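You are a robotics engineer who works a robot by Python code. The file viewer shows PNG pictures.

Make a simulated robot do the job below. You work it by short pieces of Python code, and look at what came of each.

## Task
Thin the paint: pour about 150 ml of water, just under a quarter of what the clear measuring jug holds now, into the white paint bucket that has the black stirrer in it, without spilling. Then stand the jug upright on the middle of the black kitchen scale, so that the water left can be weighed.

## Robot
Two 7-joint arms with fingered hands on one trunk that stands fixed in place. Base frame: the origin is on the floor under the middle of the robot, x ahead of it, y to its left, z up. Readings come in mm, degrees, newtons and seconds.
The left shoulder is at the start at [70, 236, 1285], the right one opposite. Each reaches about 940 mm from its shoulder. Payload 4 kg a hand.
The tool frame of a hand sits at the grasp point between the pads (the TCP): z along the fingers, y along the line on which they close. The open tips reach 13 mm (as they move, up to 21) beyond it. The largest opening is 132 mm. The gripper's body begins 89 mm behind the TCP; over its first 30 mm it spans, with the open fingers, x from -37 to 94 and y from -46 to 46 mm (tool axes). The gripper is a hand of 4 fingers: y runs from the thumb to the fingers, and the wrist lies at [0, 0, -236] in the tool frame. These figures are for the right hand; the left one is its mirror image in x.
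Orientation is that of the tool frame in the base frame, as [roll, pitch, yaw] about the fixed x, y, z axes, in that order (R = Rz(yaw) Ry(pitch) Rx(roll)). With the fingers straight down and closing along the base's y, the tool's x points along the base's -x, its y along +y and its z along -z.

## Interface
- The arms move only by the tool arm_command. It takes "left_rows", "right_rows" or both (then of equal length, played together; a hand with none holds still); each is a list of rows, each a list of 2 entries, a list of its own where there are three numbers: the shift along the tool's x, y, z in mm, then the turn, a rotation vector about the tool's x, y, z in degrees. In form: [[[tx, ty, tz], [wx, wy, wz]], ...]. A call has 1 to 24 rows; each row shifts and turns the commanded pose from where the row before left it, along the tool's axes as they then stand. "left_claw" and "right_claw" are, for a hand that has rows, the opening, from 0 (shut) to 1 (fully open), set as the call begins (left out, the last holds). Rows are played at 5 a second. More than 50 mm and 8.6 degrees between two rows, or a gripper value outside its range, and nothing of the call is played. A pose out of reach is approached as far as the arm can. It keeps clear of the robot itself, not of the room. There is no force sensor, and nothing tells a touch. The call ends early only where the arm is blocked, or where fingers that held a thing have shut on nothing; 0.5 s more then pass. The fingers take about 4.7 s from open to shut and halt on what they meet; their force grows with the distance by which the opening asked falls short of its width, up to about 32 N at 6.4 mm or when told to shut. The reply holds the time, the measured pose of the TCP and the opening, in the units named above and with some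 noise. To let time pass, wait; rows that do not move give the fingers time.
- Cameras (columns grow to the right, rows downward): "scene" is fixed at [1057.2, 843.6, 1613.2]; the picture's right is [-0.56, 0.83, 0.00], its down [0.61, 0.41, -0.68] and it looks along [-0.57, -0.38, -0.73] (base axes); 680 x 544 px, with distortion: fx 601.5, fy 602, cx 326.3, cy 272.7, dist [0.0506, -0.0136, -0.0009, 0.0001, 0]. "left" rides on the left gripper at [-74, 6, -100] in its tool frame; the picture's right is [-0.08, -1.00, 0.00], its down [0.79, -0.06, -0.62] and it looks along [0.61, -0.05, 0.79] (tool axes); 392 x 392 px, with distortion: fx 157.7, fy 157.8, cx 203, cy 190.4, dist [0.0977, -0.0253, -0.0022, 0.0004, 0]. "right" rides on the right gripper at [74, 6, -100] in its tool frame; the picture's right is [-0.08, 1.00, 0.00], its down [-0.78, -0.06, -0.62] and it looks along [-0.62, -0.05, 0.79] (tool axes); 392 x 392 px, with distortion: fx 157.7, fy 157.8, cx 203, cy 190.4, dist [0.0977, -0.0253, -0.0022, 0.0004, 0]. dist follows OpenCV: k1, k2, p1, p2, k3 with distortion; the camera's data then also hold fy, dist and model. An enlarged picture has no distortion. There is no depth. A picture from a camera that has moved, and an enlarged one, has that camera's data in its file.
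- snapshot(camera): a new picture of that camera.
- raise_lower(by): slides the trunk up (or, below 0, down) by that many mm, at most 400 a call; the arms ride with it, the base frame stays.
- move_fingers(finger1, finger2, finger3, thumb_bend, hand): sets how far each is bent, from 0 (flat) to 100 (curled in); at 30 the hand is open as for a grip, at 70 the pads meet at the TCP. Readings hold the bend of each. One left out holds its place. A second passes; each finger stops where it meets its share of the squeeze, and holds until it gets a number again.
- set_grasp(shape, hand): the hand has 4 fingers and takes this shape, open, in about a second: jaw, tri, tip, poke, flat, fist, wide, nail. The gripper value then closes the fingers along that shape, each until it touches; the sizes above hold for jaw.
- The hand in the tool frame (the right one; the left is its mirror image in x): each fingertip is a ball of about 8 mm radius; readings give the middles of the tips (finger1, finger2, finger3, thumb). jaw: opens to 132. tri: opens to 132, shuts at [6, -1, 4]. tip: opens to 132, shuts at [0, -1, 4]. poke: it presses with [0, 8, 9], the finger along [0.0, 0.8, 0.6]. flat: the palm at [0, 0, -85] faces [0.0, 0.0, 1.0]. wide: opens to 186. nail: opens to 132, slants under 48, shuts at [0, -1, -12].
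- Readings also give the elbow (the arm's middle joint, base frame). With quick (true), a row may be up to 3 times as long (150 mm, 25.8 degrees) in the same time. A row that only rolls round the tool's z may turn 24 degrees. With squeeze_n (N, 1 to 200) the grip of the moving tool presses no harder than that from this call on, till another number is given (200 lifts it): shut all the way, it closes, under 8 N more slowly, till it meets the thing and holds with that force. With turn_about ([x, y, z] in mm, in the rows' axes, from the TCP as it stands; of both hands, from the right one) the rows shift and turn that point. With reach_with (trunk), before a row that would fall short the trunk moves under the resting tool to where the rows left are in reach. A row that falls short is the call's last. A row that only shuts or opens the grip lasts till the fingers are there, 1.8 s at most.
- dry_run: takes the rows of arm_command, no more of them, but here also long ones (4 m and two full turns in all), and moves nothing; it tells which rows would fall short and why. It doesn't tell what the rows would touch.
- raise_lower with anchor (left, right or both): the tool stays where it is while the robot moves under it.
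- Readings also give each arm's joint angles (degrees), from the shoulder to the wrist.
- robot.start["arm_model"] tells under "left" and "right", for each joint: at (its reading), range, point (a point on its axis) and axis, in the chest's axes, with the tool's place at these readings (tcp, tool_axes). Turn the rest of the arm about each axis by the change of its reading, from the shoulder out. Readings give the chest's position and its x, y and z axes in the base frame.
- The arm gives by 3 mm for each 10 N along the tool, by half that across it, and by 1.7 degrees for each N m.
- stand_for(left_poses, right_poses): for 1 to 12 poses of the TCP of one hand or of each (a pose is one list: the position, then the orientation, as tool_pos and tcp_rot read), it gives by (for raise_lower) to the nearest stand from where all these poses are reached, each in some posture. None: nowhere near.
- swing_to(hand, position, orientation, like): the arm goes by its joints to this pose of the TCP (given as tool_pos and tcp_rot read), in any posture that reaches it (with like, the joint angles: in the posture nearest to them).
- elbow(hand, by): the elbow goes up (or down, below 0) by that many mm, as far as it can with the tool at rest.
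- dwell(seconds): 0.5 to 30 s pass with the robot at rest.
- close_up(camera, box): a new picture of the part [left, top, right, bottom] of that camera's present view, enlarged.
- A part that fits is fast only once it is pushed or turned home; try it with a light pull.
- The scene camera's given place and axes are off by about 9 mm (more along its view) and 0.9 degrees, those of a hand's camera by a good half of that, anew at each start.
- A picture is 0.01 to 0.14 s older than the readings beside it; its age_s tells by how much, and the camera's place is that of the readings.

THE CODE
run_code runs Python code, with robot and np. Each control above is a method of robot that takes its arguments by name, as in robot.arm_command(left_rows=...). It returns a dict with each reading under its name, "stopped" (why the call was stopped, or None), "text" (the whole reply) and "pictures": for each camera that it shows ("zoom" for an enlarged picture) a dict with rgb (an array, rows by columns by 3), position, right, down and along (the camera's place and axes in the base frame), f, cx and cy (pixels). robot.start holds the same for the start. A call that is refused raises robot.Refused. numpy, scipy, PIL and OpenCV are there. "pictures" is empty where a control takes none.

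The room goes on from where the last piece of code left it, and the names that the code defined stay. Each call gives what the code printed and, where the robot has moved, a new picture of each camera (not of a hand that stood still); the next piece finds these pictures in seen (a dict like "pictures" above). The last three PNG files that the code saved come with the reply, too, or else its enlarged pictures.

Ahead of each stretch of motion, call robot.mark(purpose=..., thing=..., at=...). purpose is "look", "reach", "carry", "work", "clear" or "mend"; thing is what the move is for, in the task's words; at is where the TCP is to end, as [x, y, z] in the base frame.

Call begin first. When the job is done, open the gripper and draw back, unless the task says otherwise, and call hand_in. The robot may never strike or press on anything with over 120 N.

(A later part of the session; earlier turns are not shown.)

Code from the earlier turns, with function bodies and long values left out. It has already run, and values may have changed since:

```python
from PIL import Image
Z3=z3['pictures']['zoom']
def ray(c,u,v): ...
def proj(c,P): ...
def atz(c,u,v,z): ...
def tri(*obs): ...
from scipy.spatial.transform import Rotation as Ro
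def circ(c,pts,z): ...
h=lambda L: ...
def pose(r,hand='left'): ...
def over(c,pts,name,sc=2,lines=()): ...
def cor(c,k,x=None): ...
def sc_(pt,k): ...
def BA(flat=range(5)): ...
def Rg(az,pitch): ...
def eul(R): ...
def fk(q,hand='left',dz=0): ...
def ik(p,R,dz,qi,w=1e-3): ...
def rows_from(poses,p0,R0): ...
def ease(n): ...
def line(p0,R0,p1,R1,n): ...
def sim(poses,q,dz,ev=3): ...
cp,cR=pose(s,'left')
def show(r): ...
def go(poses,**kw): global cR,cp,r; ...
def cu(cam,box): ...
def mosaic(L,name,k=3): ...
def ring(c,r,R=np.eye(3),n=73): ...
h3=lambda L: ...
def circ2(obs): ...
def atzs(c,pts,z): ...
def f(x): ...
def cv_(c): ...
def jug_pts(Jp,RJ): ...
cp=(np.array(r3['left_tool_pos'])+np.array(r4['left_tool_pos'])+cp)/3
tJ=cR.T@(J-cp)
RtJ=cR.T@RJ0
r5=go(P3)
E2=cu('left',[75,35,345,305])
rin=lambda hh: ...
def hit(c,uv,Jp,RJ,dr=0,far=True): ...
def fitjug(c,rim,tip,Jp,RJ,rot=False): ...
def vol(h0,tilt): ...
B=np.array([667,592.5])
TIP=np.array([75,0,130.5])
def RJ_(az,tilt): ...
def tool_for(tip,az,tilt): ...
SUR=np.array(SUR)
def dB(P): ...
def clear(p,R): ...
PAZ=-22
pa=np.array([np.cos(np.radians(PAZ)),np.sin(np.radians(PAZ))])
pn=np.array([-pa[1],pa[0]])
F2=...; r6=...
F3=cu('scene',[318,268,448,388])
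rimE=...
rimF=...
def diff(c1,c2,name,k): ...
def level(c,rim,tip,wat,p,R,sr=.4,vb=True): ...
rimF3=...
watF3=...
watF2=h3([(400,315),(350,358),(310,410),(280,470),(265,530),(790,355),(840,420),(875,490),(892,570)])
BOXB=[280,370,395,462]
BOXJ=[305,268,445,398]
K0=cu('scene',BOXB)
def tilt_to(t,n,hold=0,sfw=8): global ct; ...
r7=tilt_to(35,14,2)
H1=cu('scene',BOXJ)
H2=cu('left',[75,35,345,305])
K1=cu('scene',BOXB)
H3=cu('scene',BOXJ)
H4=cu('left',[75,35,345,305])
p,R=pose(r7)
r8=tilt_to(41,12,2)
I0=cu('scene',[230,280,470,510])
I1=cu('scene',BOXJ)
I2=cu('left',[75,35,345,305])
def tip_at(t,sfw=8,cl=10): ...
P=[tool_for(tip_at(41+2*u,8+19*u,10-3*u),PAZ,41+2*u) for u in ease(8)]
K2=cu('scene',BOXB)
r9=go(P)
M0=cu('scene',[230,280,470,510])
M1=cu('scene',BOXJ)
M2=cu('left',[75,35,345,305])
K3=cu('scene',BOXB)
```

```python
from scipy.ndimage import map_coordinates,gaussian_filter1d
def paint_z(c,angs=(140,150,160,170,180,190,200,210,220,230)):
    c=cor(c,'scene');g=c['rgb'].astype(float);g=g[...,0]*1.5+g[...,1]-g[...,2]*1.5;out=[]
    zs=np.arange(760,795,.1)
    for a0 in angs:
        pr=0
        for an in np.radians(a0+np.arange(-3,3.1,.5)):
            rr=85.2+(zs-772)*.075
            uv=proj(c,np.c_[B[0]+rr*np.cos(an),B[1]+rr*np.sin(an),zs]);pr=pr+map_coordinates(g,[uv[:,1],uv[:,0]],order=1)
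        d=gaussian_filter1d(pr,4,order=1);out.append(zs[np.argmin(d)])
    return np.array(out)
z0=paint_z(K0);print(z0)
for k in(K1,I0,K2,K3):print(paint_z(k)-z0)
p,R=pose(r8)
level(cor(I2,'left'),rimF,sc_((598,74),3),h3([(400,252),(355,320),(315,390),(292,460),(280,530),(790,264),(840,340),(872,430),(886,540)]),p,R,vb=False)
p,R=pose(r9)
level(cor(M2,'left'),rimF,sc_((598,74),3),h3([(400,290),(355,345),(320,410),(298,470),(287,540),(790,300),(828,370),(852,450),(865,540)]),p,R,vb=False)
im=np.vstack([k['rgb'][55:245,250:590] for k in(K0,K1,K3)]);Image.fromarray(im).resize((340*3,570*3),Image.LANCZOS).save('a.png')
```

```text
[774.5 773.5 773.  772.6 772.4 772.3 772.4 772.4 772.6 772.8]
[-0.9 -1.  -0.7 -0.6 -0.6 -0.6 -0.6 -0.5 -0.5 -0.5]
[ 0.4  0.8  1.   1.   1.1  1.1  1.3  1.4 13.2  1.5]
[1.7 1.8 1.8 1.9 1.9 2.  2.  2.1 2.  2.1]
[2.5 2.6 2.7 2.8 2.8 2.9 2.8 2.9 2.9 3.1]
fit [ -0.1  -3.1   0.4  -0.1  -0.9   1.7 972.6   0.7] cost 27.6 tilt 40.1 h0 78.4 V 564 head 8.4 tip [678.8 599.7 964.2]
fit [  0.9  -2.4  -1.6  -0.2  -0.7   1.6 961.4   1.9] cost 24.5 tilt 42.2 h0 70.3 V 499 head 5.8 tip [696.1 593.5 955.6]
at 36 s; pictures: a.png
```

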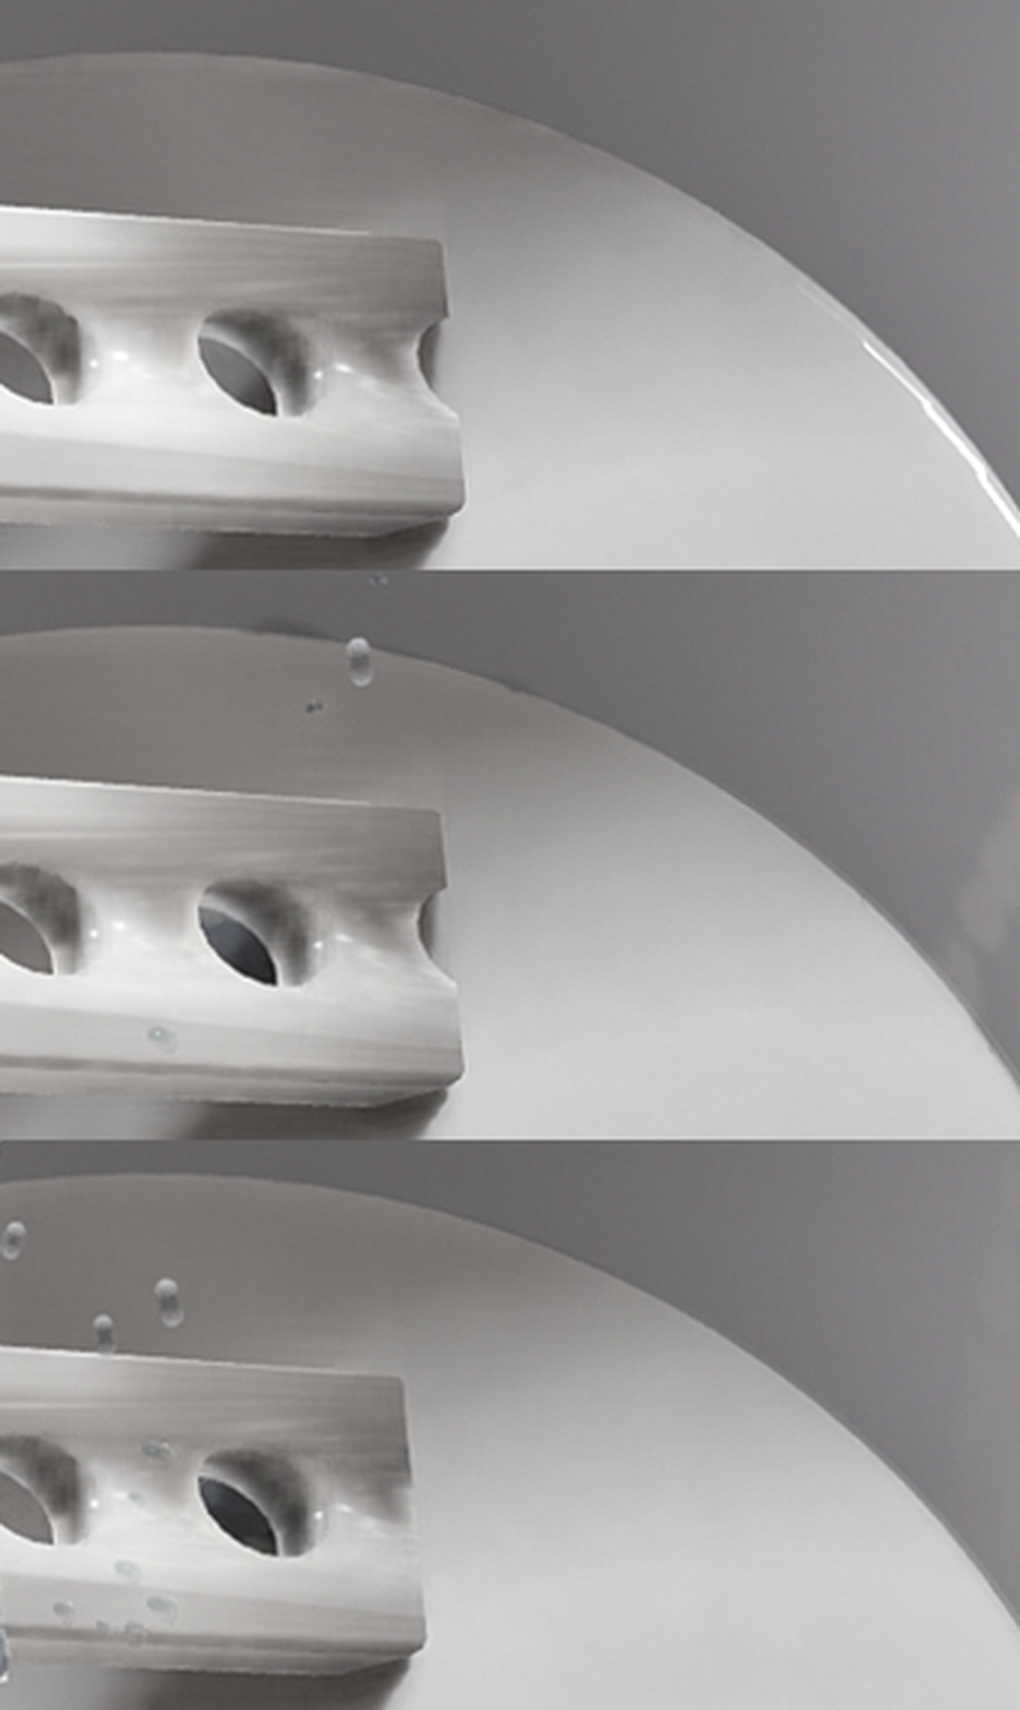

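```python
K4=cu('scene',BOXB);N0=cu('left',[75,35,345,305])
P=[tool_for(tip_at(43+1*u,27+u,7),PAZ,43+1*u) for u in ease(5)]
robot.mark(purpose='work',thing='pour water from the jug into the paint bucket',at=P[-1][0].tolist())
r10=go(P);ct=44
N1=cu('scene',BOXJ);N2=cu('left',[75,35,345,305]);K5=cu('scene',BOXB)
for k in(K4,K5):d=paint_z(k)-z0;print(d,(np.median(d)+.77)*22.7)
mosaic([N0],'a.png',3);mosaic([N1],'b.png',2);mosaic([N2],'c.png',3)
```

```text
None
40.0
tool_pos=[605.3, 629.7, 968.6]
tcp_rot=[179.9, 31.0, 157.9]
finger_gap=93.7
bend=[40.0, 41.0, 42.0, 41.0]
fingertips=[[-22.4, 57.5, 4.4], [0.3, 55.9, 5.5], [22.5, 54.2, 4.5], [-1.0, -59.9, 3.8]]
joint angles=[-21.8, 138.9, -21.9, 65.8, 4.9, 60.1, -150.1]
elbow=[188.2, 473.8, 1230.6]
[3.9, 3.2, 1005.0]
[555.8, 62.3, 851.5]
err [ 0.3 -0.3  1. ] [ 0.1 -0.  -0. ]
[3.2 3.3 3.3 3.4 3.5 3.5 3.5 3.5 3.5 3.6] 96.92900000001805
[3.6 3.7 3.7 3.8 3.8 3.9 3.8 3.9 3.8 4. ] 103.7390000000196
at 40 s; pictures: scene, a.png, b.png, c.png
```

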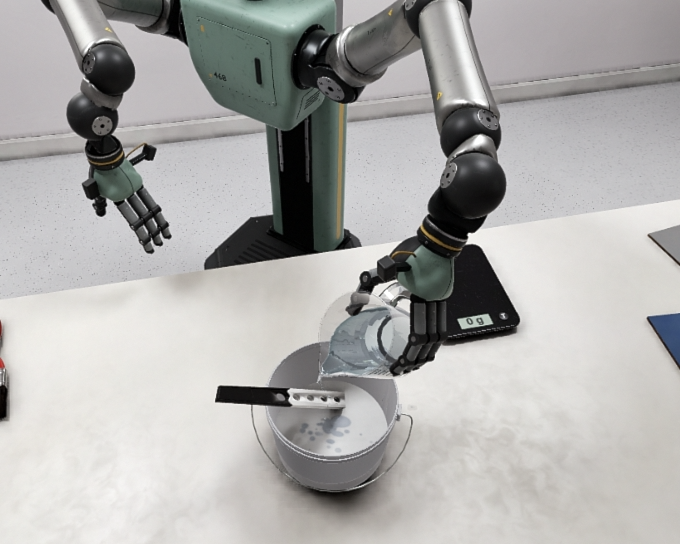

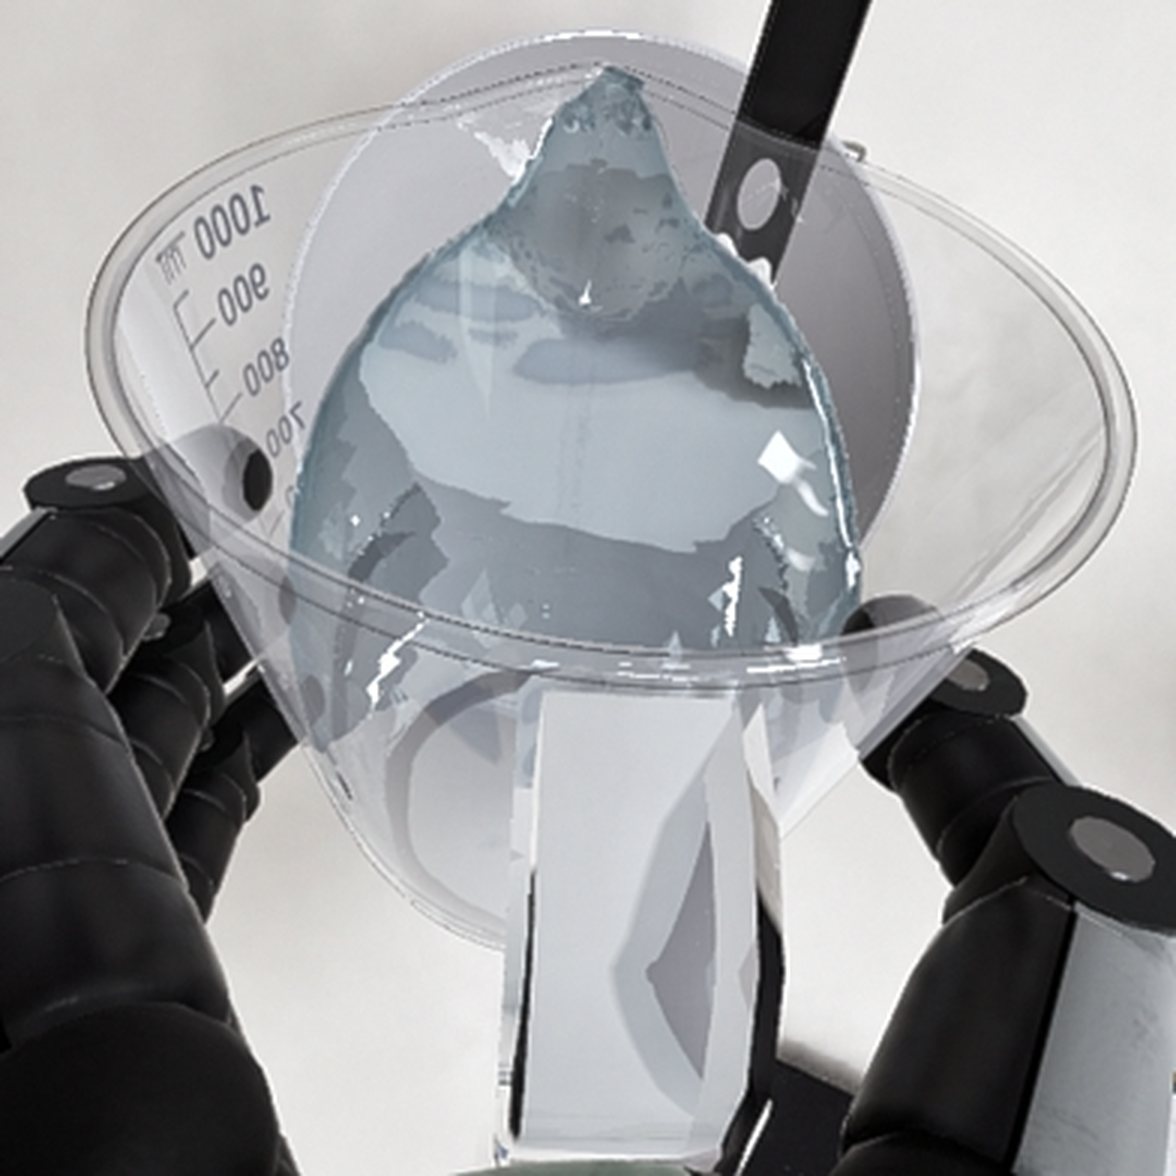

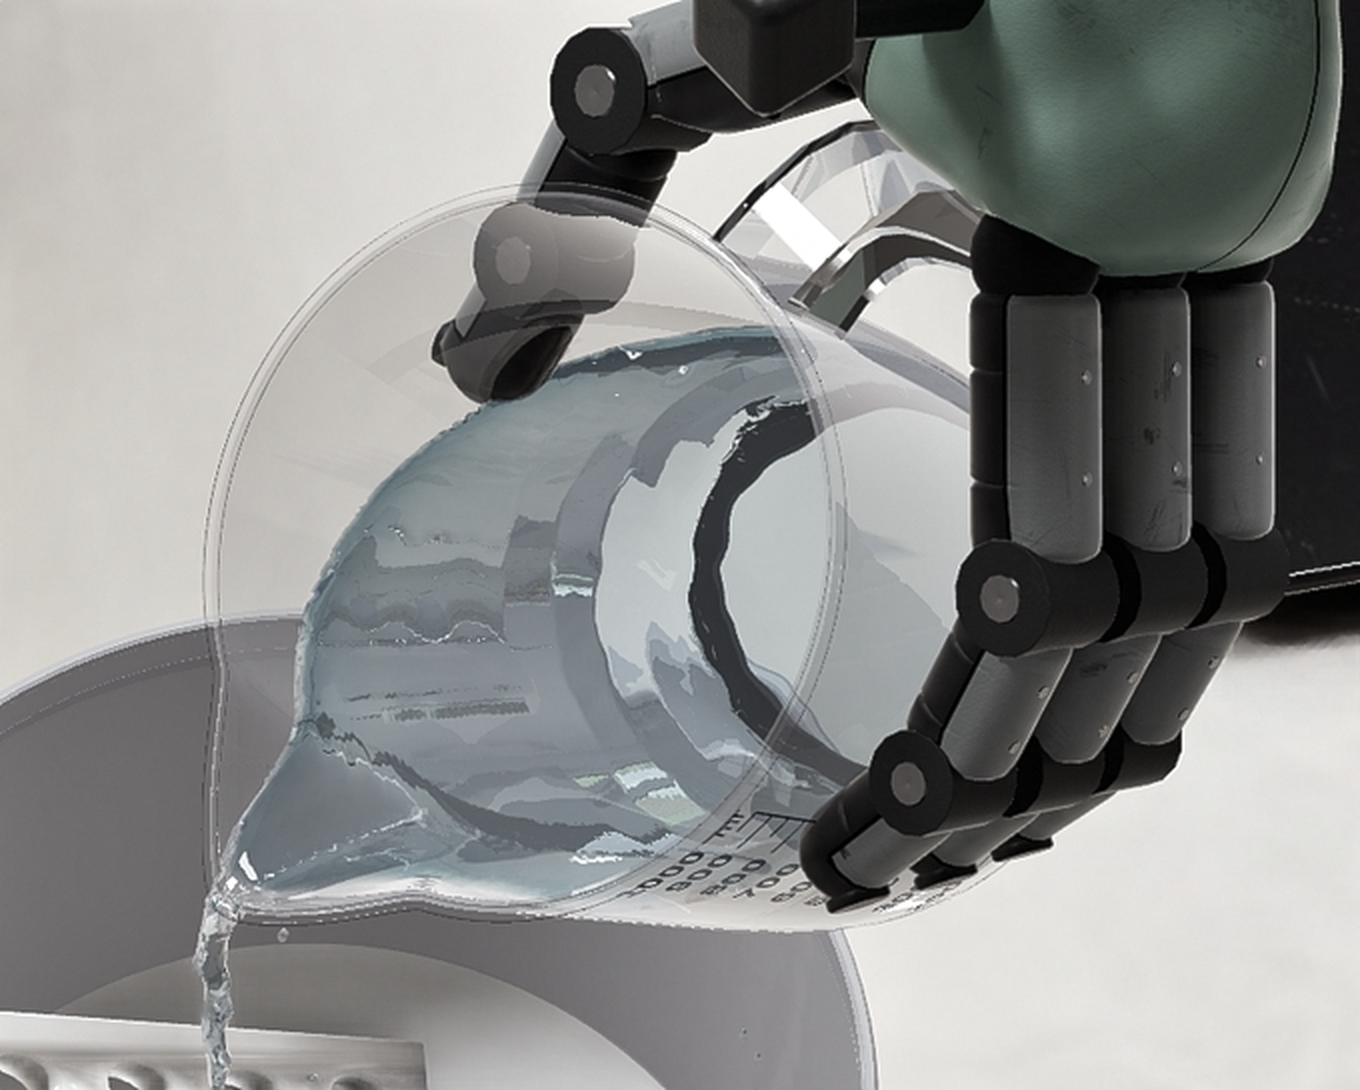

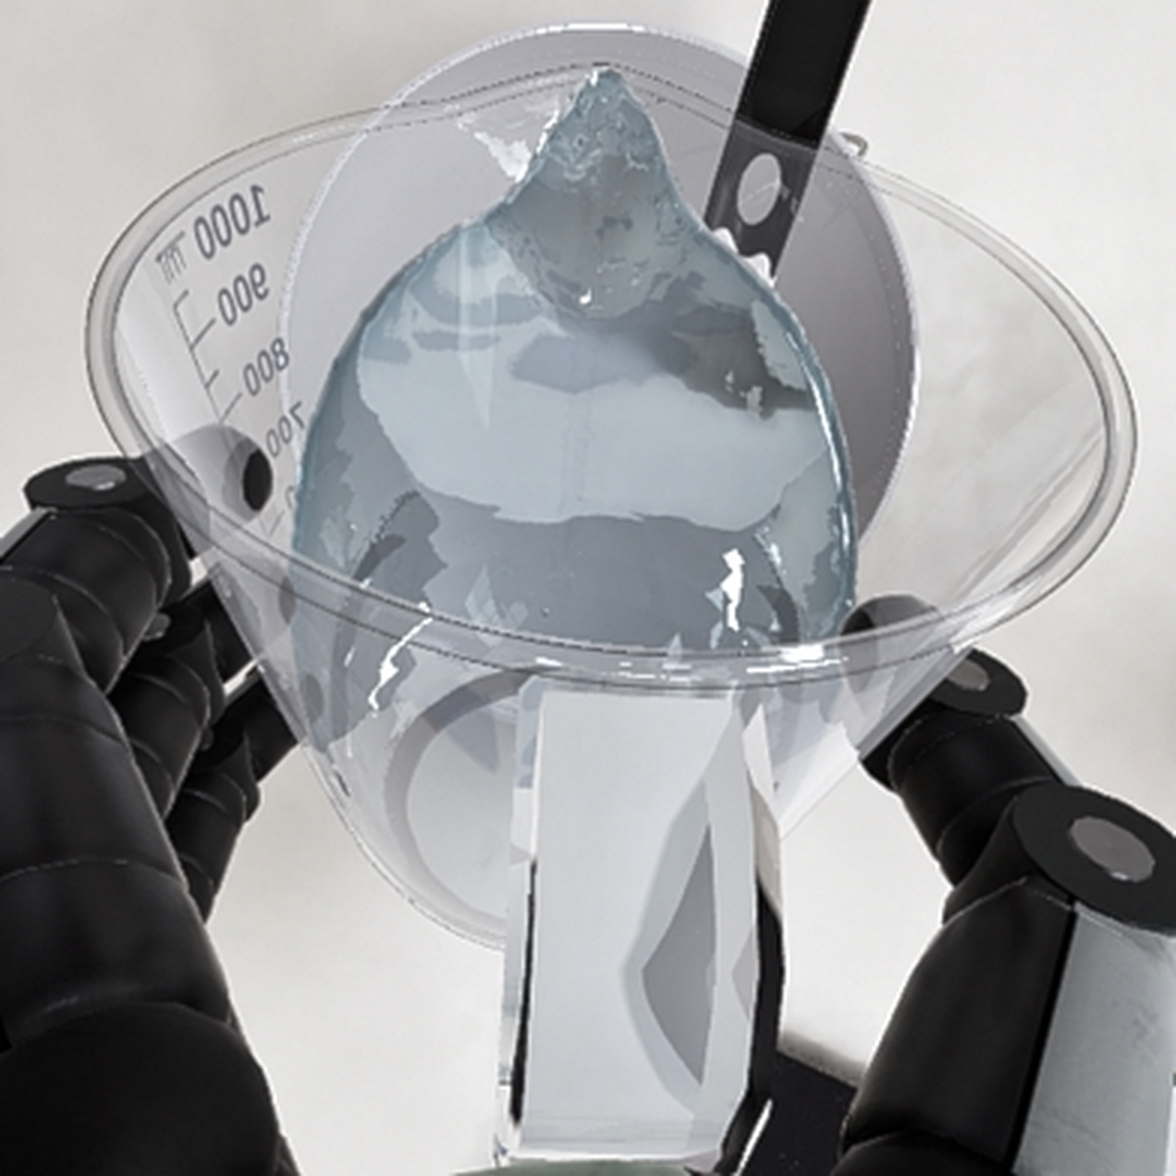

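```python
# jug pose in the hand camera from the graduation, rim and tip; camera rigidly at its mount
def cam_at(c,p,R):
    d=dict(c);M=np.array([[-.0765,-.997,0],[.786,-.060,-.616],[.614,-.0475,.788]])
    d['position']=p+R@[-74.5,6,-100];d['right'],d['down'],d['along']=M@R.T
    return cor(d,'left')
p,R=pose(r6)
P_,R_,_=level(cam_at(F2,p,R),rimF,sc_((598,74),3),watF2,p,R,sr=.01,vb=False);tJ2=R.T@(P_-p);RtJ2=R.T@R_
WS=[('F',F2,r6,watF2),('H',H2,r7,h3([(400,255),(350,304),(310,370),(285,430),(268,510),(790,288),(840,358),(875,445),(891,540)])),
('I',I2,r8,h3([(400,252),(355,320),(315,390),(292,460),(280,530),(790,264),(840,340),(872,430),(886,540)])),
('M',M2,r9,h3([(400,290),(355,345),(320,410),(298,470),(287,540),(790,300),(828,370),(852,450),(865,540)])),
('N0',N0,r9,h3([(400,283),(355,343),(320,412),(300,472),(290,540),(790,322),(822,378),(845,450),(859,540)])),
('N2',N2,r10,h3([(400,268),(355,326),(320,402),(302,465),(293,540),(790,309),(826,378),(848,450),(858,540)]))]
for dr in(0,1,2):
  for nm,c,rr,w in WS:
    p,R=pose(rr);Jp=p+R@tJ2;RJ=R@RtJ2;cc=cam_at(c,p,R)
    q=np.array([hit(cc,uv,Jp,RJ,dr) for uv in w]);hs=q@RJ[2]/RJ[2,2];tl=np.degrees(np.arccos(RJ[2,2]));h0=(hs[1:5].mean()+hs[5:].mean())/2
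    print(dr,nm,round(tl,1),hs,round(h0,1),round(vol(h0,tl)))
SS=[('F',F3,r6,watF3[:6]),('H',H1,r7,h([(780,243),(700,252),(620,274),(540,313),(470,372),(420,440)])),('I',I1,r8,h([(780,251),(700,263),(560,324),(500,365),(450,410),(405,490)])),
('M',M1,r9,h([(700,328),(620,343),(480,402),(420,440),(360,495),(310,565)])),('N',N1,r10,h([(700,332),(620,345),(480,406),(420,450),(365,505),(322,580)]))]
for nm,c,rr,w in SS:
    p,R=pose(rr);Jp=p+R@tJ2;RJ=R@RtJ2;cc=cor(c,'scene')
    q=np.array([hit(cc,uv,Jp,RJ,.5) for uv in w]);hs=q@RJ[2]/RJ[2,2];tl=np.degrees(np.arccos(RJ[2,2]));h0=hs.mean()
    print('scene',nm,round(tl,1),hs,round(h0,1),round(vol(h0,tl)))
```

```text
fit [  0.7  -2.4  -1.   -0.2  -0.8   1.3 978.8   0. ] cost 14.4 tilt 23.1 h0 85.9 V 613 head -11.5 tip [677.9 600.5 990.3]
0 F 23.1 [85.8 85.9 86.3 87.3 88.5 86.  86.1 87.4 89.1] 87.1 623
0 H 33.9 [84.7 85.4 85.7 86.7 88.1 84.2 84.9 86.  88.1] 86.2 623
0 I 40.2 [78.  76.9 78.5 79.9 81.9 79.4 80.8 82.5 85.5] 80.7 584
0 M 42.1 [70.4 71.8 73.6 76.  77.9 73.4 74.1 74.9 77.4] 74.9 537
0 N0 42.1 [71.4 72.1 73.4 75.1 76.3 71.1 72.1 72.9 75.1] 73.5 526
0 N2 43.2 [71.8 72.8 73.4 74.1 74.4 71.1 72.  73.2 74.5] 73.2 525
1 F 23.1 [84.8 84.7 84.9 85.5 86.1 85.  85.  86.  87.3] 85.6 610
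1 H 33.9 [83.5 84.1 84.1 84.7 85.5 83.1 83.7 84.5 86.2] 84.5 608
1 I 40.2 [76.6 75.4 76.7 77.6 79.  78.2 79.4 80.8 83.4] 78.8 568
1 M 42.1 [68.9 70.1 71.6 73.6 74.8 72.  72.6 73.2 75.3] 72.9 521
1 N0 42.1 [69.9 70.4 71.4 72.7 73.3 69.7 70.6 71.2 73. ] 71.5 509
1 N2 43.2 [70.3 71.1 71.4 71.7 71.4 69.7 70.5 71.4 72.4] 71.2 508
2 F 23.1 [83.7 83.5 83.5 83.7 83.7 84.1 83.9 84.7 85.5] 84.1 597
2 H 33.9 [82.3 82.7 82.5 82.8 83.  82.  82.4 83.  84.3] 82.9 594
2 I 40.2 [75.2 73.8 74.8 75.4 76.2 76.9 78.  79.2 81.3] 77.0 552
2 M 42.1 [67.4 68.4 69.7 71.3 71.9 70.7 71.1 71.5 73.2] 71.0 505
2 N0 42.1 [68.4 68.7 69.4 70.4 70.5 68.3 69.1 69.5 70.9] 69.6 493
2 N2 43.2 [68.8 69.4 69.4 69.4 68.5 68.3 69.  69.7 70.3] 69.3 492
scene F 23.1 [91.  90.7 89.6 89.5 88.9 87.6] 89.6 643
scene H 33.9 [90.8 89.4 88.5 87.5 85.6 84.2] 87.7 636
scene I 40.2 [87.8 86.4 81.7 80.7 80.2 76.8] 82.3 597
scene M 42.1 [77.5 76.5 74.6 74.7 74.3 74. ] 75.3 540
scene N 43.2 [77.7 77.3 73.9 72.1 70.5 67.7] 73.2 525
at 40 s; pictures: none, as the robot has not moved
```

```python
P=[tool_for(tip_at(44+2*u,28+2*u,7),PAZ,44+2*u) for u in ease(6)]
us=[.04,.14,.28,.44,.60,.74,.85,.93,.98,1]
PB=[tool_for(tip_at(46-22*u,30-22*u,7+5*u),PAZ,46-22*u) for u in us]
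print([clear(*x)[0] for x in P+PB])
def est():
    global KL
    KL=cu('scene',BOXB);return (np.median(paint_z(KL)-z0)+.77)*22.7
e=est();print('before',e)
robot.mark(purpose='work',thing='pour water from the jug into the paint bucket',at=P[-1][0].tolist())
r=robot.arm_command(left_rows=rows_from(P,cp,cR));cp,cR=P[-1]
for i in range(10):
    e=est();print(r['time_s'],e)
    if e>=137:break
    r=robot.dwell(seconds=.5)
robot.mark(purpose='work',thing='tilt the jug back to end the pour',at=PB[-1][0].tolist())
r11=go(PB);ct=24
print('after',est())
O0=cu('scene',[200,280,500,544]);O1=cu('scene',[318,268,448,388]);O2=cu('left',[75,35,345,305])
mosaic([O0],'a.png',2);mosaic([O1],'b.png',2);mosaic([O2],'c.png',3)
```

```text
[np.float64(9.2), np.float64(9.1), np.float64(9.1), np.float64(9.0), np.float64(9.0), np.float64(9.0), np.float64(9.3), np.float64(9.9), np.float64(10.8), np.float64(12.0), np.float64(13.2), np.float64(14.2), np.float64(15.0), np.float64(15.6), np.float64(15.9), np.float64(16.0)]
before 113.95400000002192
44.3 124.16900000002424
45.0 126.43900000002476
45.6 135.51900000002684
46.3 137.78900000002733
None
48.9
tool_pos=[586.4, 637.6, 971.5]
tcp_rot=[179.7, 51.0, 157.8]
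finger_gap=93.4
bend=[40.0, 41.0, 42.0, 41.0]
fingertips=[[-22.4, 57.5, 4.4], [0.3, 55.9, 5.5], [22.5, 54.2, 4.5], [-1.0, -59.9, 3.8]]
joint angles=[-4.3, 127.5, -29.4, 77.1, 11.6, 47.9, -154.7]
elbow=[113.5, 521.5, 1202.4]
[3.8, 2.3, 1004.6]
[555.5, 62.3, 851.6]
err [-1.   0.5  0.3] [ 0.2 -0.1  0. ]
after 141.19400000002813
at 49 s; pictures: scene, left, a.png, b.png, c.png
```

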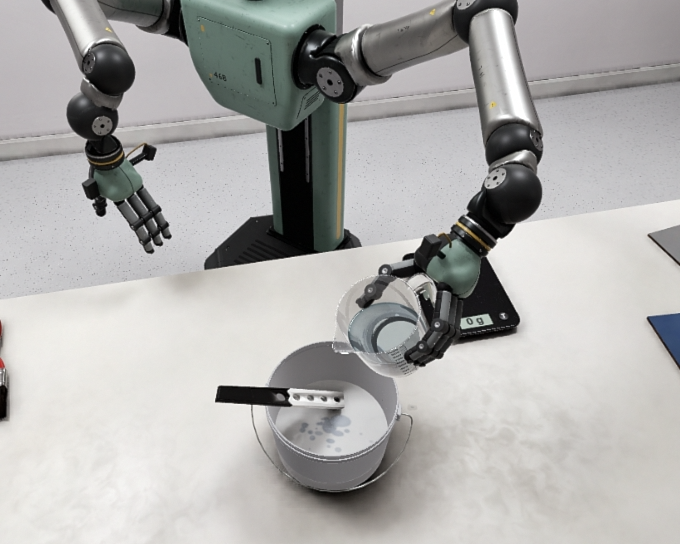

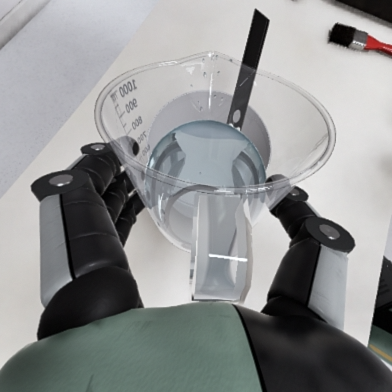

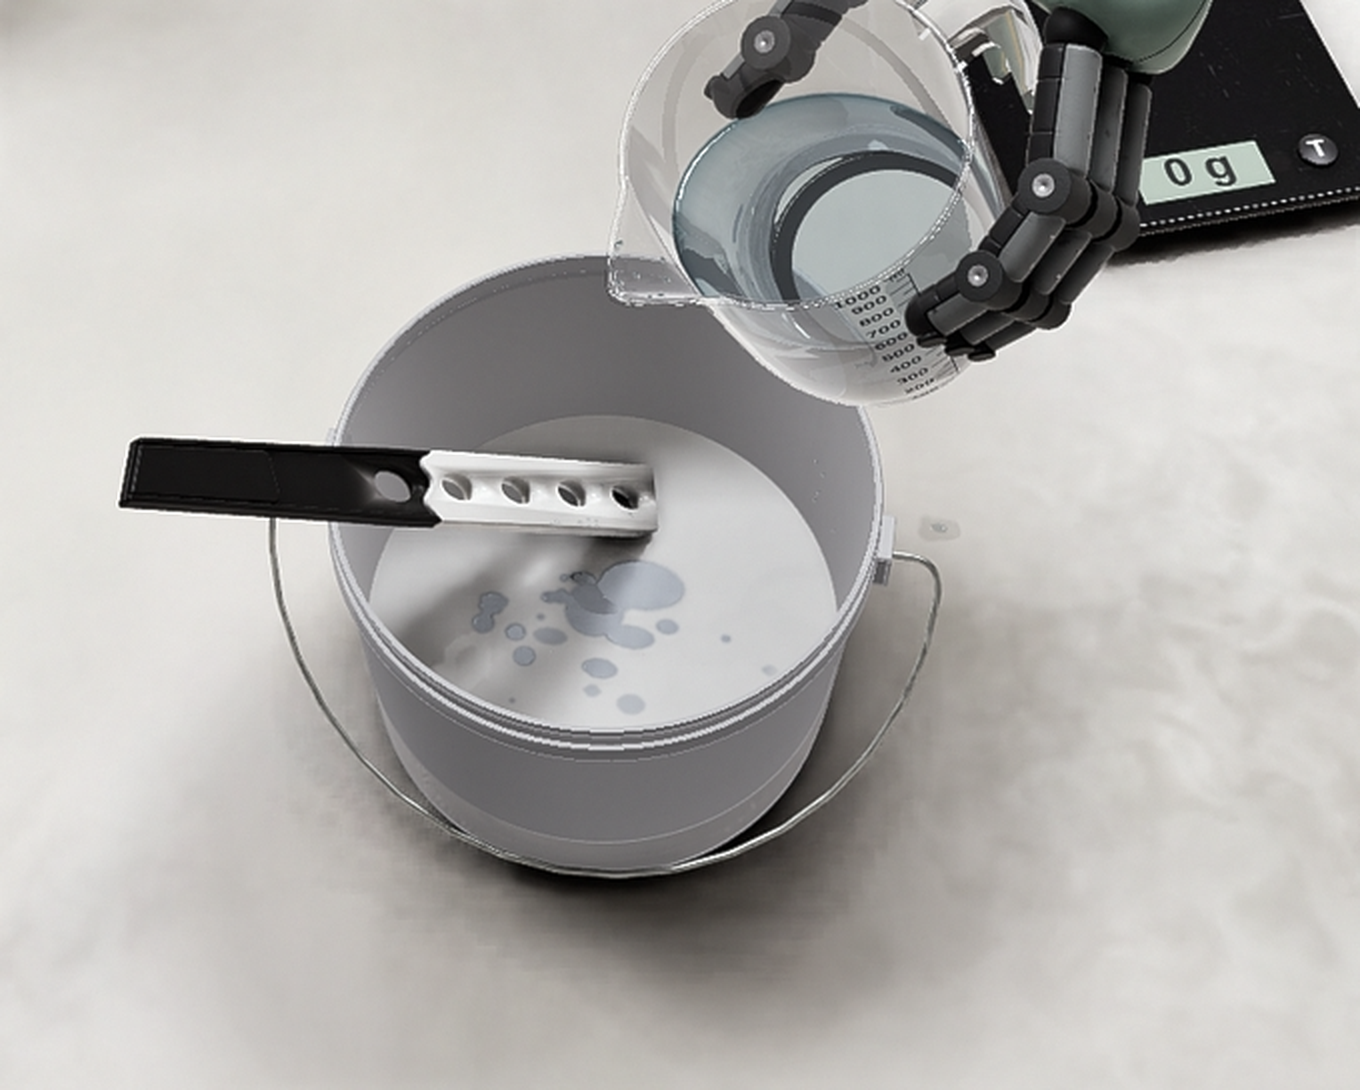

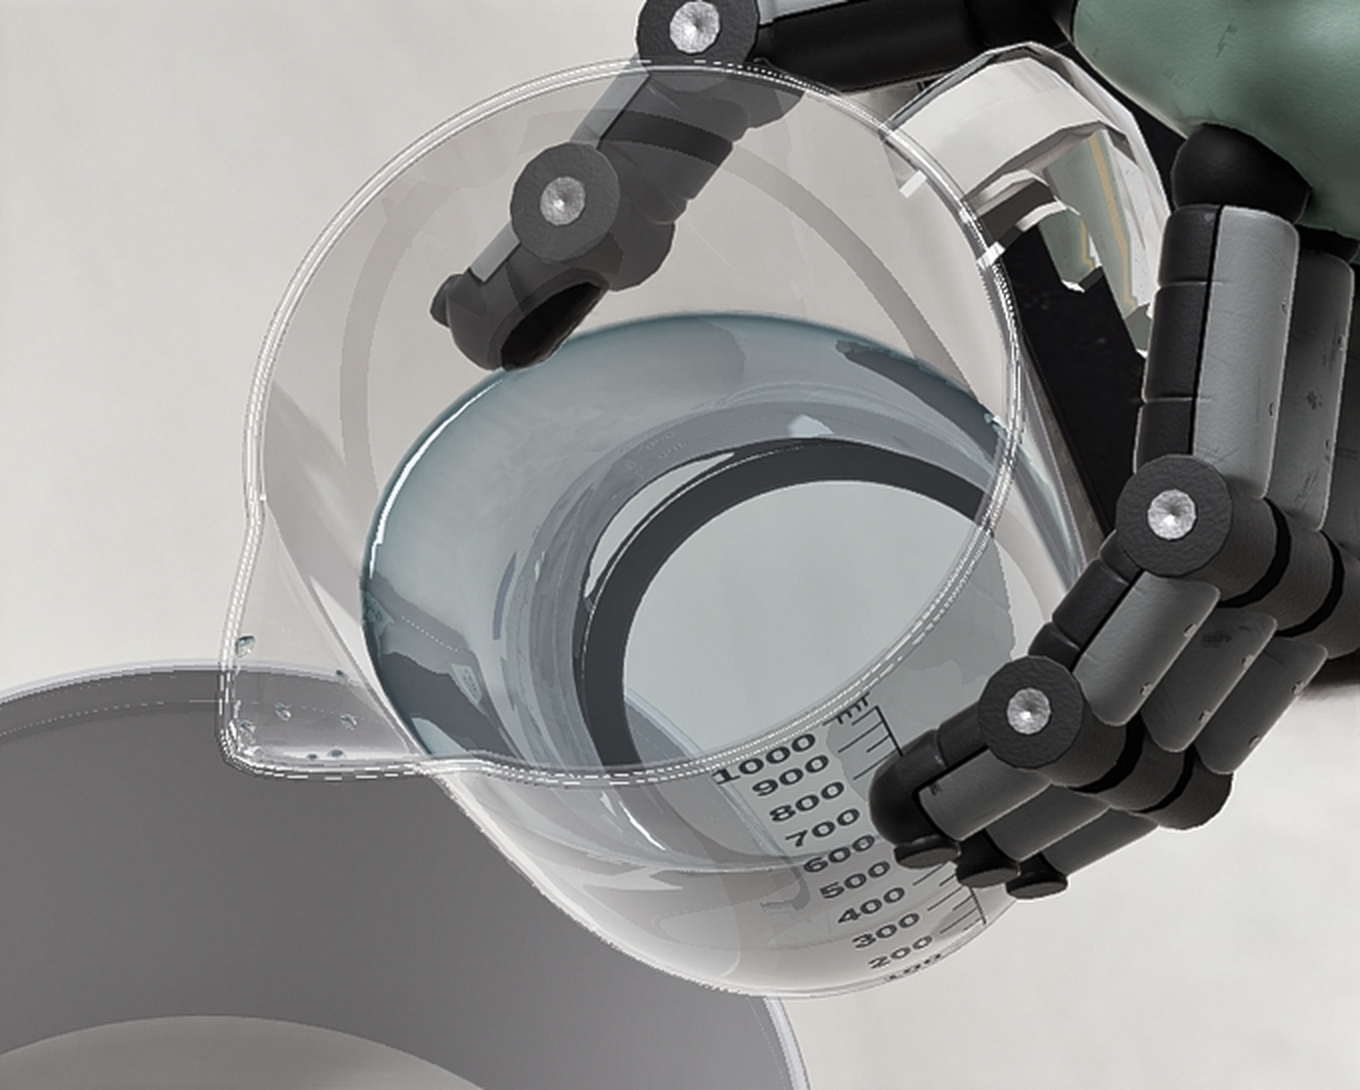

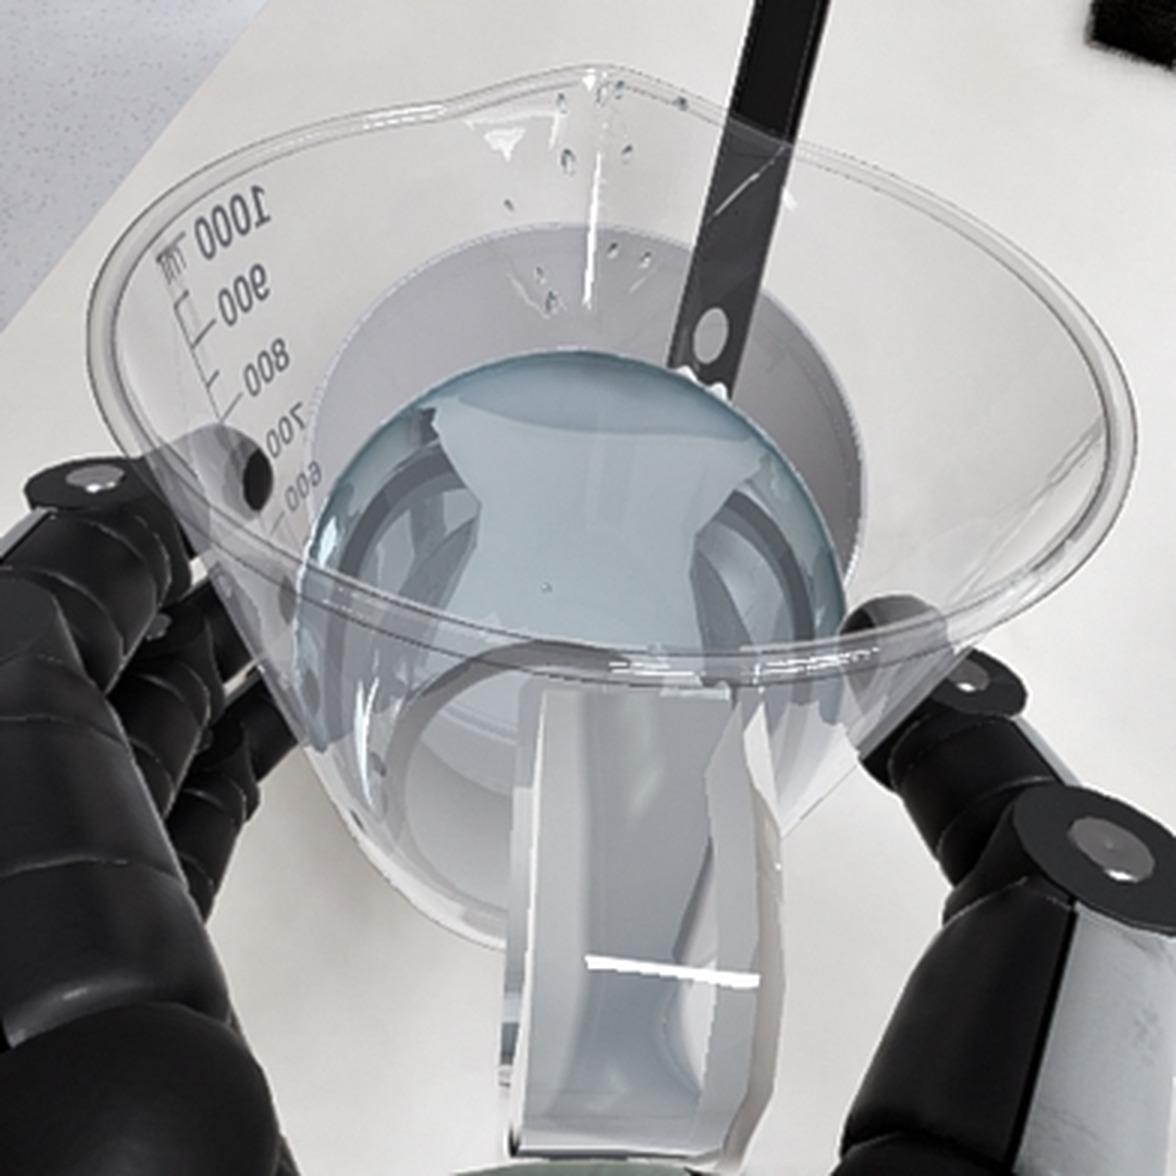

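```python
p,R=pose(r11)
rimO=h3([(340,127),(250,157),(160,217),(101,320),(117,420),(200,511),(350,597),(520,648),(720,667),(900,641),(1040,572),(1121,440),(1087,333),(980,234),(860,172)])
watO=h3([(570,348),(480,362),(400,405),(345,470),(312,535),(660,361),(750,415),(805,487),(840,580)])
P_,R_,_=level(cam_at(O2,p,R),rimO,sc_((598,71),3),watO,p,R,sr=.01)
level(cam_at(O2,p,R),rimO,sc_((598,71),3),watO,p,R,sr=.5)
tJ3=R.T@(P_-p);RtJ3=R.T@R_
rimO1=[(u+1.5,v-3.2) for u,v in rimF3]
watO1=h([(720,311),(640,319),(570,338),(470,390),(410,448),(372,520),(800,318),(880,341),(950,378),(700,870),(780,866),(620,860),(1015,630),(1004,555)])
for sr in(.01,.5):level(cor(O1,'scene'),rimO1,sc_((228,763),2),watO1,p,R,sr=sr)
print(est(),paint_z(KL)-z0)
# same method on the full upright jug in the hand camera
p5,R5=pose(r5)
level(cam_at(E2,p5,R5),rimE,sc_((600,84),3),h3([(550,372),(450,382),(350,422),(280,480),(660,386),(760,430),(840,500),(890,580)]),p5,R5,sr=.01)
```

```text
fit [  0.9  -2.6  -0.9  -0.   -1.2   1.6 966.3   0. ] cost 8.2 tilt 22.8 h0 70.4 V 487 head -26.3 tip [677.6 600.7 992.7]
 rim [ 0.2  0.1 -0.3  0.1  0.5  0.1 -0.  -0.   0.1 -0.1 -0.5 -0.1  0.1 -0.1
 -0.1  0.1  0. ] 
 wat [-0.6 -0.4  0.  -0.4  0.   0.2  0.4  0.1  0.3] 
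 az [  2.  23.  43.  61.  76. -18. -41. -61. -81.]
fit [  0.9  -2.6  -0.9  -0.   -1.2   1.6 966.3   0.1] cost 8.2 tilt 22.8 h0 70.3 V 486 head -26.4 tip [677.6 600.7 992.7]
 rim [ 0.2  0.1 -0.3  0.1  0.5  0.1 -0.  -0.   0.1 -0.1 -0.5 -0.1  0.1 -0.1
 -0.1  0.1  0. ] 
 wat [-0.6 -0.3  0.1 -0.4 -0.   0.2  0.5  0.1  0.3] 
 az [  2.  23.  43.  61.  76. -18. -41. -60. -81.]
fit [  1.   -1.6  -0.9   0.2  -0.8   0.  969.2   0. ] cost 73.1 tilt 23.2 h0 73.5 V 512 head -22.9 tip [677.4 599.4 992.1]
 rim [-0.2 -0.4 -0.2  0.2  0.4 -0.  -0.1 -0.1 -0.3 -0.2  0.2  0.3 -0.1 -0.5
 -0.7 -0.4  0.   0. ] 
 wat [ 0.5  0.1 -0.1 -0.2 -0.3 -0.6  0.7  0.7  0.6  1.   1.2  0.7 -6.9 -9.1] 
 az [-126. -112. -100.  -80.  -64.  -48. -140. -155. -169.   50.   62.   38.
  129.  147.]
fit [  0.7  -3.2  -3.   -0.2  -0.8   0.  965.8   0.8] cost 69.9 tilt 23.2 h0 71.8 V 498 head -24.4 tip [675.9 598.8 990.2]
 rim [-0.3 -0.6 -0.3  0.2  0.4  0.1 -0.1 -0.1 -0.2 -0.1  0.2  0.3 -0.1 -0.5
 -0.5 -0.2  0.   0. ] 
 wat [ 0.4  0.1 -0.2 -0.2 -0.3 -0.6  0.5  0.5  0.4  0.3  0.5  0.  -7.5 -9.6] 
 az [-126. -112. -100.  -80.  -64.  -48. -140. -154. -169.   50.   62.   38.
  129.  148.]
142.32900000002837 [5.1 5.3 5.3 5.4 5.5 5.5 5.5 5.5 5.5 5.6]
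fit [  0.7  -1.1  -1.1  -0.2  -0.   -0.  868.8   0. ] cost 14.5 tilt 0.2 h0 87.5 V 623 head -42.8 tip [606.9 800.1 911.5]
 rim [ 0.5 -0.1 -1.2 -0.7  0.   0.1  0.   0.  -0.  -0.1 -0.3  0.1  0.5  0.
 -0.2 -0.  -0. ] 
 wat [-0.1  0.   0.   0.8  0.3 -0.4 -0.8  0.8] 
 az [  6.  30.  56.  78. -19. -45. -71. -94.]
at 49 s; pictures: 103_zoom.png
```

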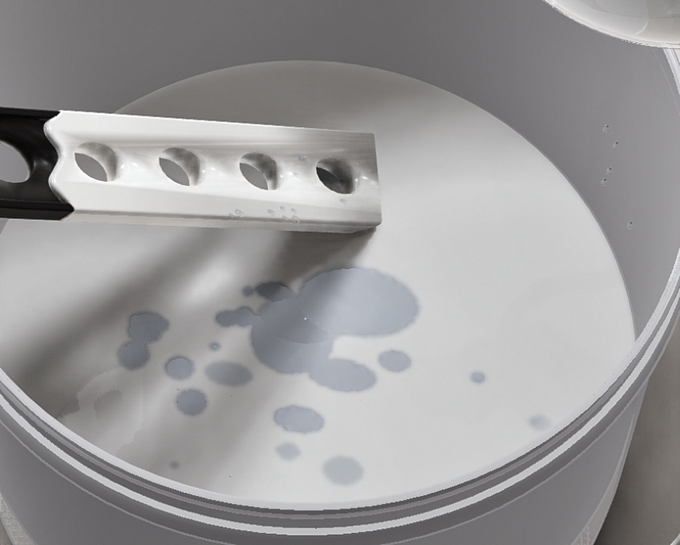

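```python
z3c=cor(Z3,'scene');ZS=758.9
edges=[[(140,109),(380,75)],[(424,93),(568,355)],[(545,395),(280,440)],[(232,415),(119,140)]]
E=[[atz(z3c,*uv,ZS)[:2] for uv in e] for e in edges]
def isec(a,b):
    t=np.linalg.solve(np.c_[a[1]-a[0],b[0]-b[1]],b[0]-a[0]);return a[0]+t[0]*(a[1]-a[0])
CS=np.array([isec(E[i],E[(i+1)%4]) for i in range(4)]);SC=CS.mean(0);print(CS,SC,np.linalg.norm(CS-np.roll(CS,1,0),axis=1))
tJ_old,RtJ_old=tJ.copy(),RtJ.copy()
piv=np.array([0,0,70.]);RtJ=RtJ_old@Ro.from_rotvec([0.1,-1.1,1.6],degrees=True).as_matrix();tJ=tJ_old+RtJ_old@(piv+[.2,-1.8,-.3])-RtJ@piv
SAZ=-9
def tool_base(Jp,az):
    R=RJ_(az,0)@RtJ.T;return np.array(Jp)-R@tJ,R
p1,R1=tool_base([*SC,ZS+14],SAZ)
w=Ro.from_matrix(cR.T@R1).as_rotvec();P5=[]
c1=cp+[-130,25,0];c2_=p1+[20,0,110]
for u in ease(24):
    v=np.clip(u/.7,0,1);v=1-(1-v)**2
    P5.append(((1-u)**3*cp+3*u*(1-u)**2*c1+3*u*u*(1-u)*c2_+u**3*p1,cR@Ro.from_rotvec(w*v).as_matrix()))
print([float(min(clear(*x))) for x in P5],p1)
print(robot.dry_run(left_rows=rows_from(P5,cp,cR))['text'])
print(robot.dry_run(left_rows=rows_from(P5[1::2]+[(p1-[0,0,17],R1),(p1-110*R1[:,2]+[0,0,110],R1)],cp,cR))['text'])
q=sim(P5,np.array(r11['left_joint angles']),-280,4)
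```

```text
[[138.  612.5]
 [293.  767.4]
 [411.6 648.5]
 [255.4 493.1]] [274.5 630.4] [167.5 219.1 168.  220.4]
[16.2, 15.6, 14.7, 13.6, 14.1, 20.6, 34.0, 51.0, 70.3, 91.0, 112.5, 133.9, 154.6, 173.8, 190.8, 204.0, 210.0, 214.5, 217.6, 219.5, 220.6, 221.2, 221.4, 221.5] [268.  632.9 845.1]
every row is in reach
left fingertips at the last pose, as now bent (base frame): [[289.0, 687.0, 866.0], [283.0, 688.0, 844.0], [276.0, 687.0, 822.0], [261.0, 574.0, 844.0]]
left hand would fall short: row 14 (row 14: joint 2, 5 at its end (1 is at the shoulder); short by 8.0 mm and 0.0 degrees; another posture of the arm reaches the last pose; with reach_with the robot looks for a place from which the rows are in reach)
left fingertips at the last pose, as now bent (base frame): [[185.0, 706.0, 1006.0], [179.0, 706.0, 984.0], [172.0, 705.0, 962.0], [157.0, 592.0, 984.0]]
3 [560.8 641.4 971. ] 0.0 [   4.   126.1  -37.1   82.1   13.6   43.9 -155.9] [  81.8  526.8 1196.5]
7 [485.5 647.  967. ] 0.0 [  24.6  129.4  -60.4   95.9   23.2   35.9 -158.1] [   1.1  520.6 1193.6]
11 [386.5 644.4 949.4] 0.0 [  39.   136.6  -83.8  106.9   35.5   34.  -162.8] [ -72.6  496.2 1187.5]
15 [308.1 637.1 911.2] 0.0 [  45.2  140.5 -100.   110.5   42.8   38.1 -169.2] [-110.   479.4 1177.2]
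19 [274.  633.3 866. ] 0.0 [  42.8  137.  -110.6  109.1   53.3   38.3 -172. ] [ -97.1  493.1 1170.1]
23 [268.  632.9 845.1] 0.0 [  39.6  133.2 -114.3  107.5   60.1   36.5 -172. ] [ -78.1  507.6 1164.8]
at 49 s; pictures: scene
```

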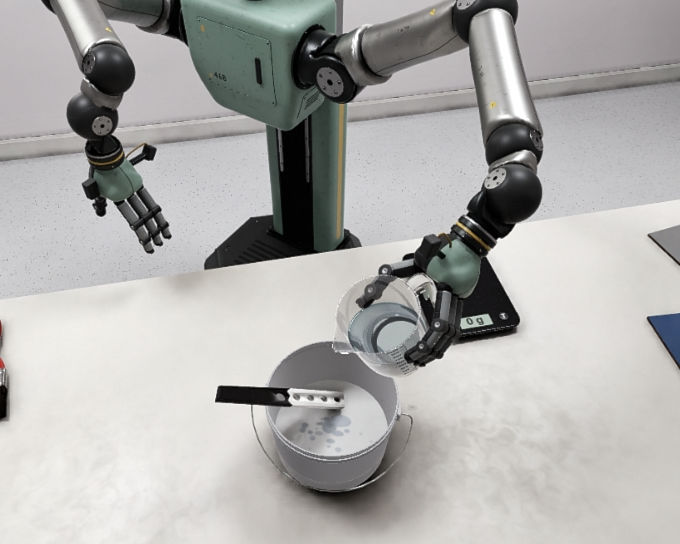

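```python
robot.mark(purpose='carry',thing='clear measuring jug to the kitchen scale',at=p1.tolist())
r12=go(P5)
Q1=cu('scene',[385,205,545,355]);Q2=cu('left',[75,35,345,305])
p,R=pose(r12)
over(cor(Q1,'scene'),jug_pts(p+R@tJ,R@RtJ)+[[*SC,ZS]],'a.png',2,lines=[ring([*SC,ZS],45)]);over(cam_at(Q2,p,R),[[*x,ZS] for x in CS],'b.png',3)
```

```text
None
54.8
tool_pos=[267.9, 634.9, 846.1]
tcp_rot=[-179.8, 73.7, 169.4]
finger_gap=92.9
bend=[40.0, 41.0, 42.0, 42.0]
fingertips=[[-22.4, 57.5, 4.4], [0.3, 55.9, 5.5], [22.5, 54.2, 4.5], [-1.0, -59.9, 3.8]]
joint angles=[32.9, 131.7, -114.1, 107.0, 67.4, 34.2, -169.6]
elbow=[-56.9, 512.8, 1173.0]
[2.2, 4.2, 1004.7]
[555.3, 62.2, 851.6]
err [-0.1  2.   1. ] [ 0.1  0.2 -0.2]
at 55 s; pictures: scene, left, a.png, b.png
```

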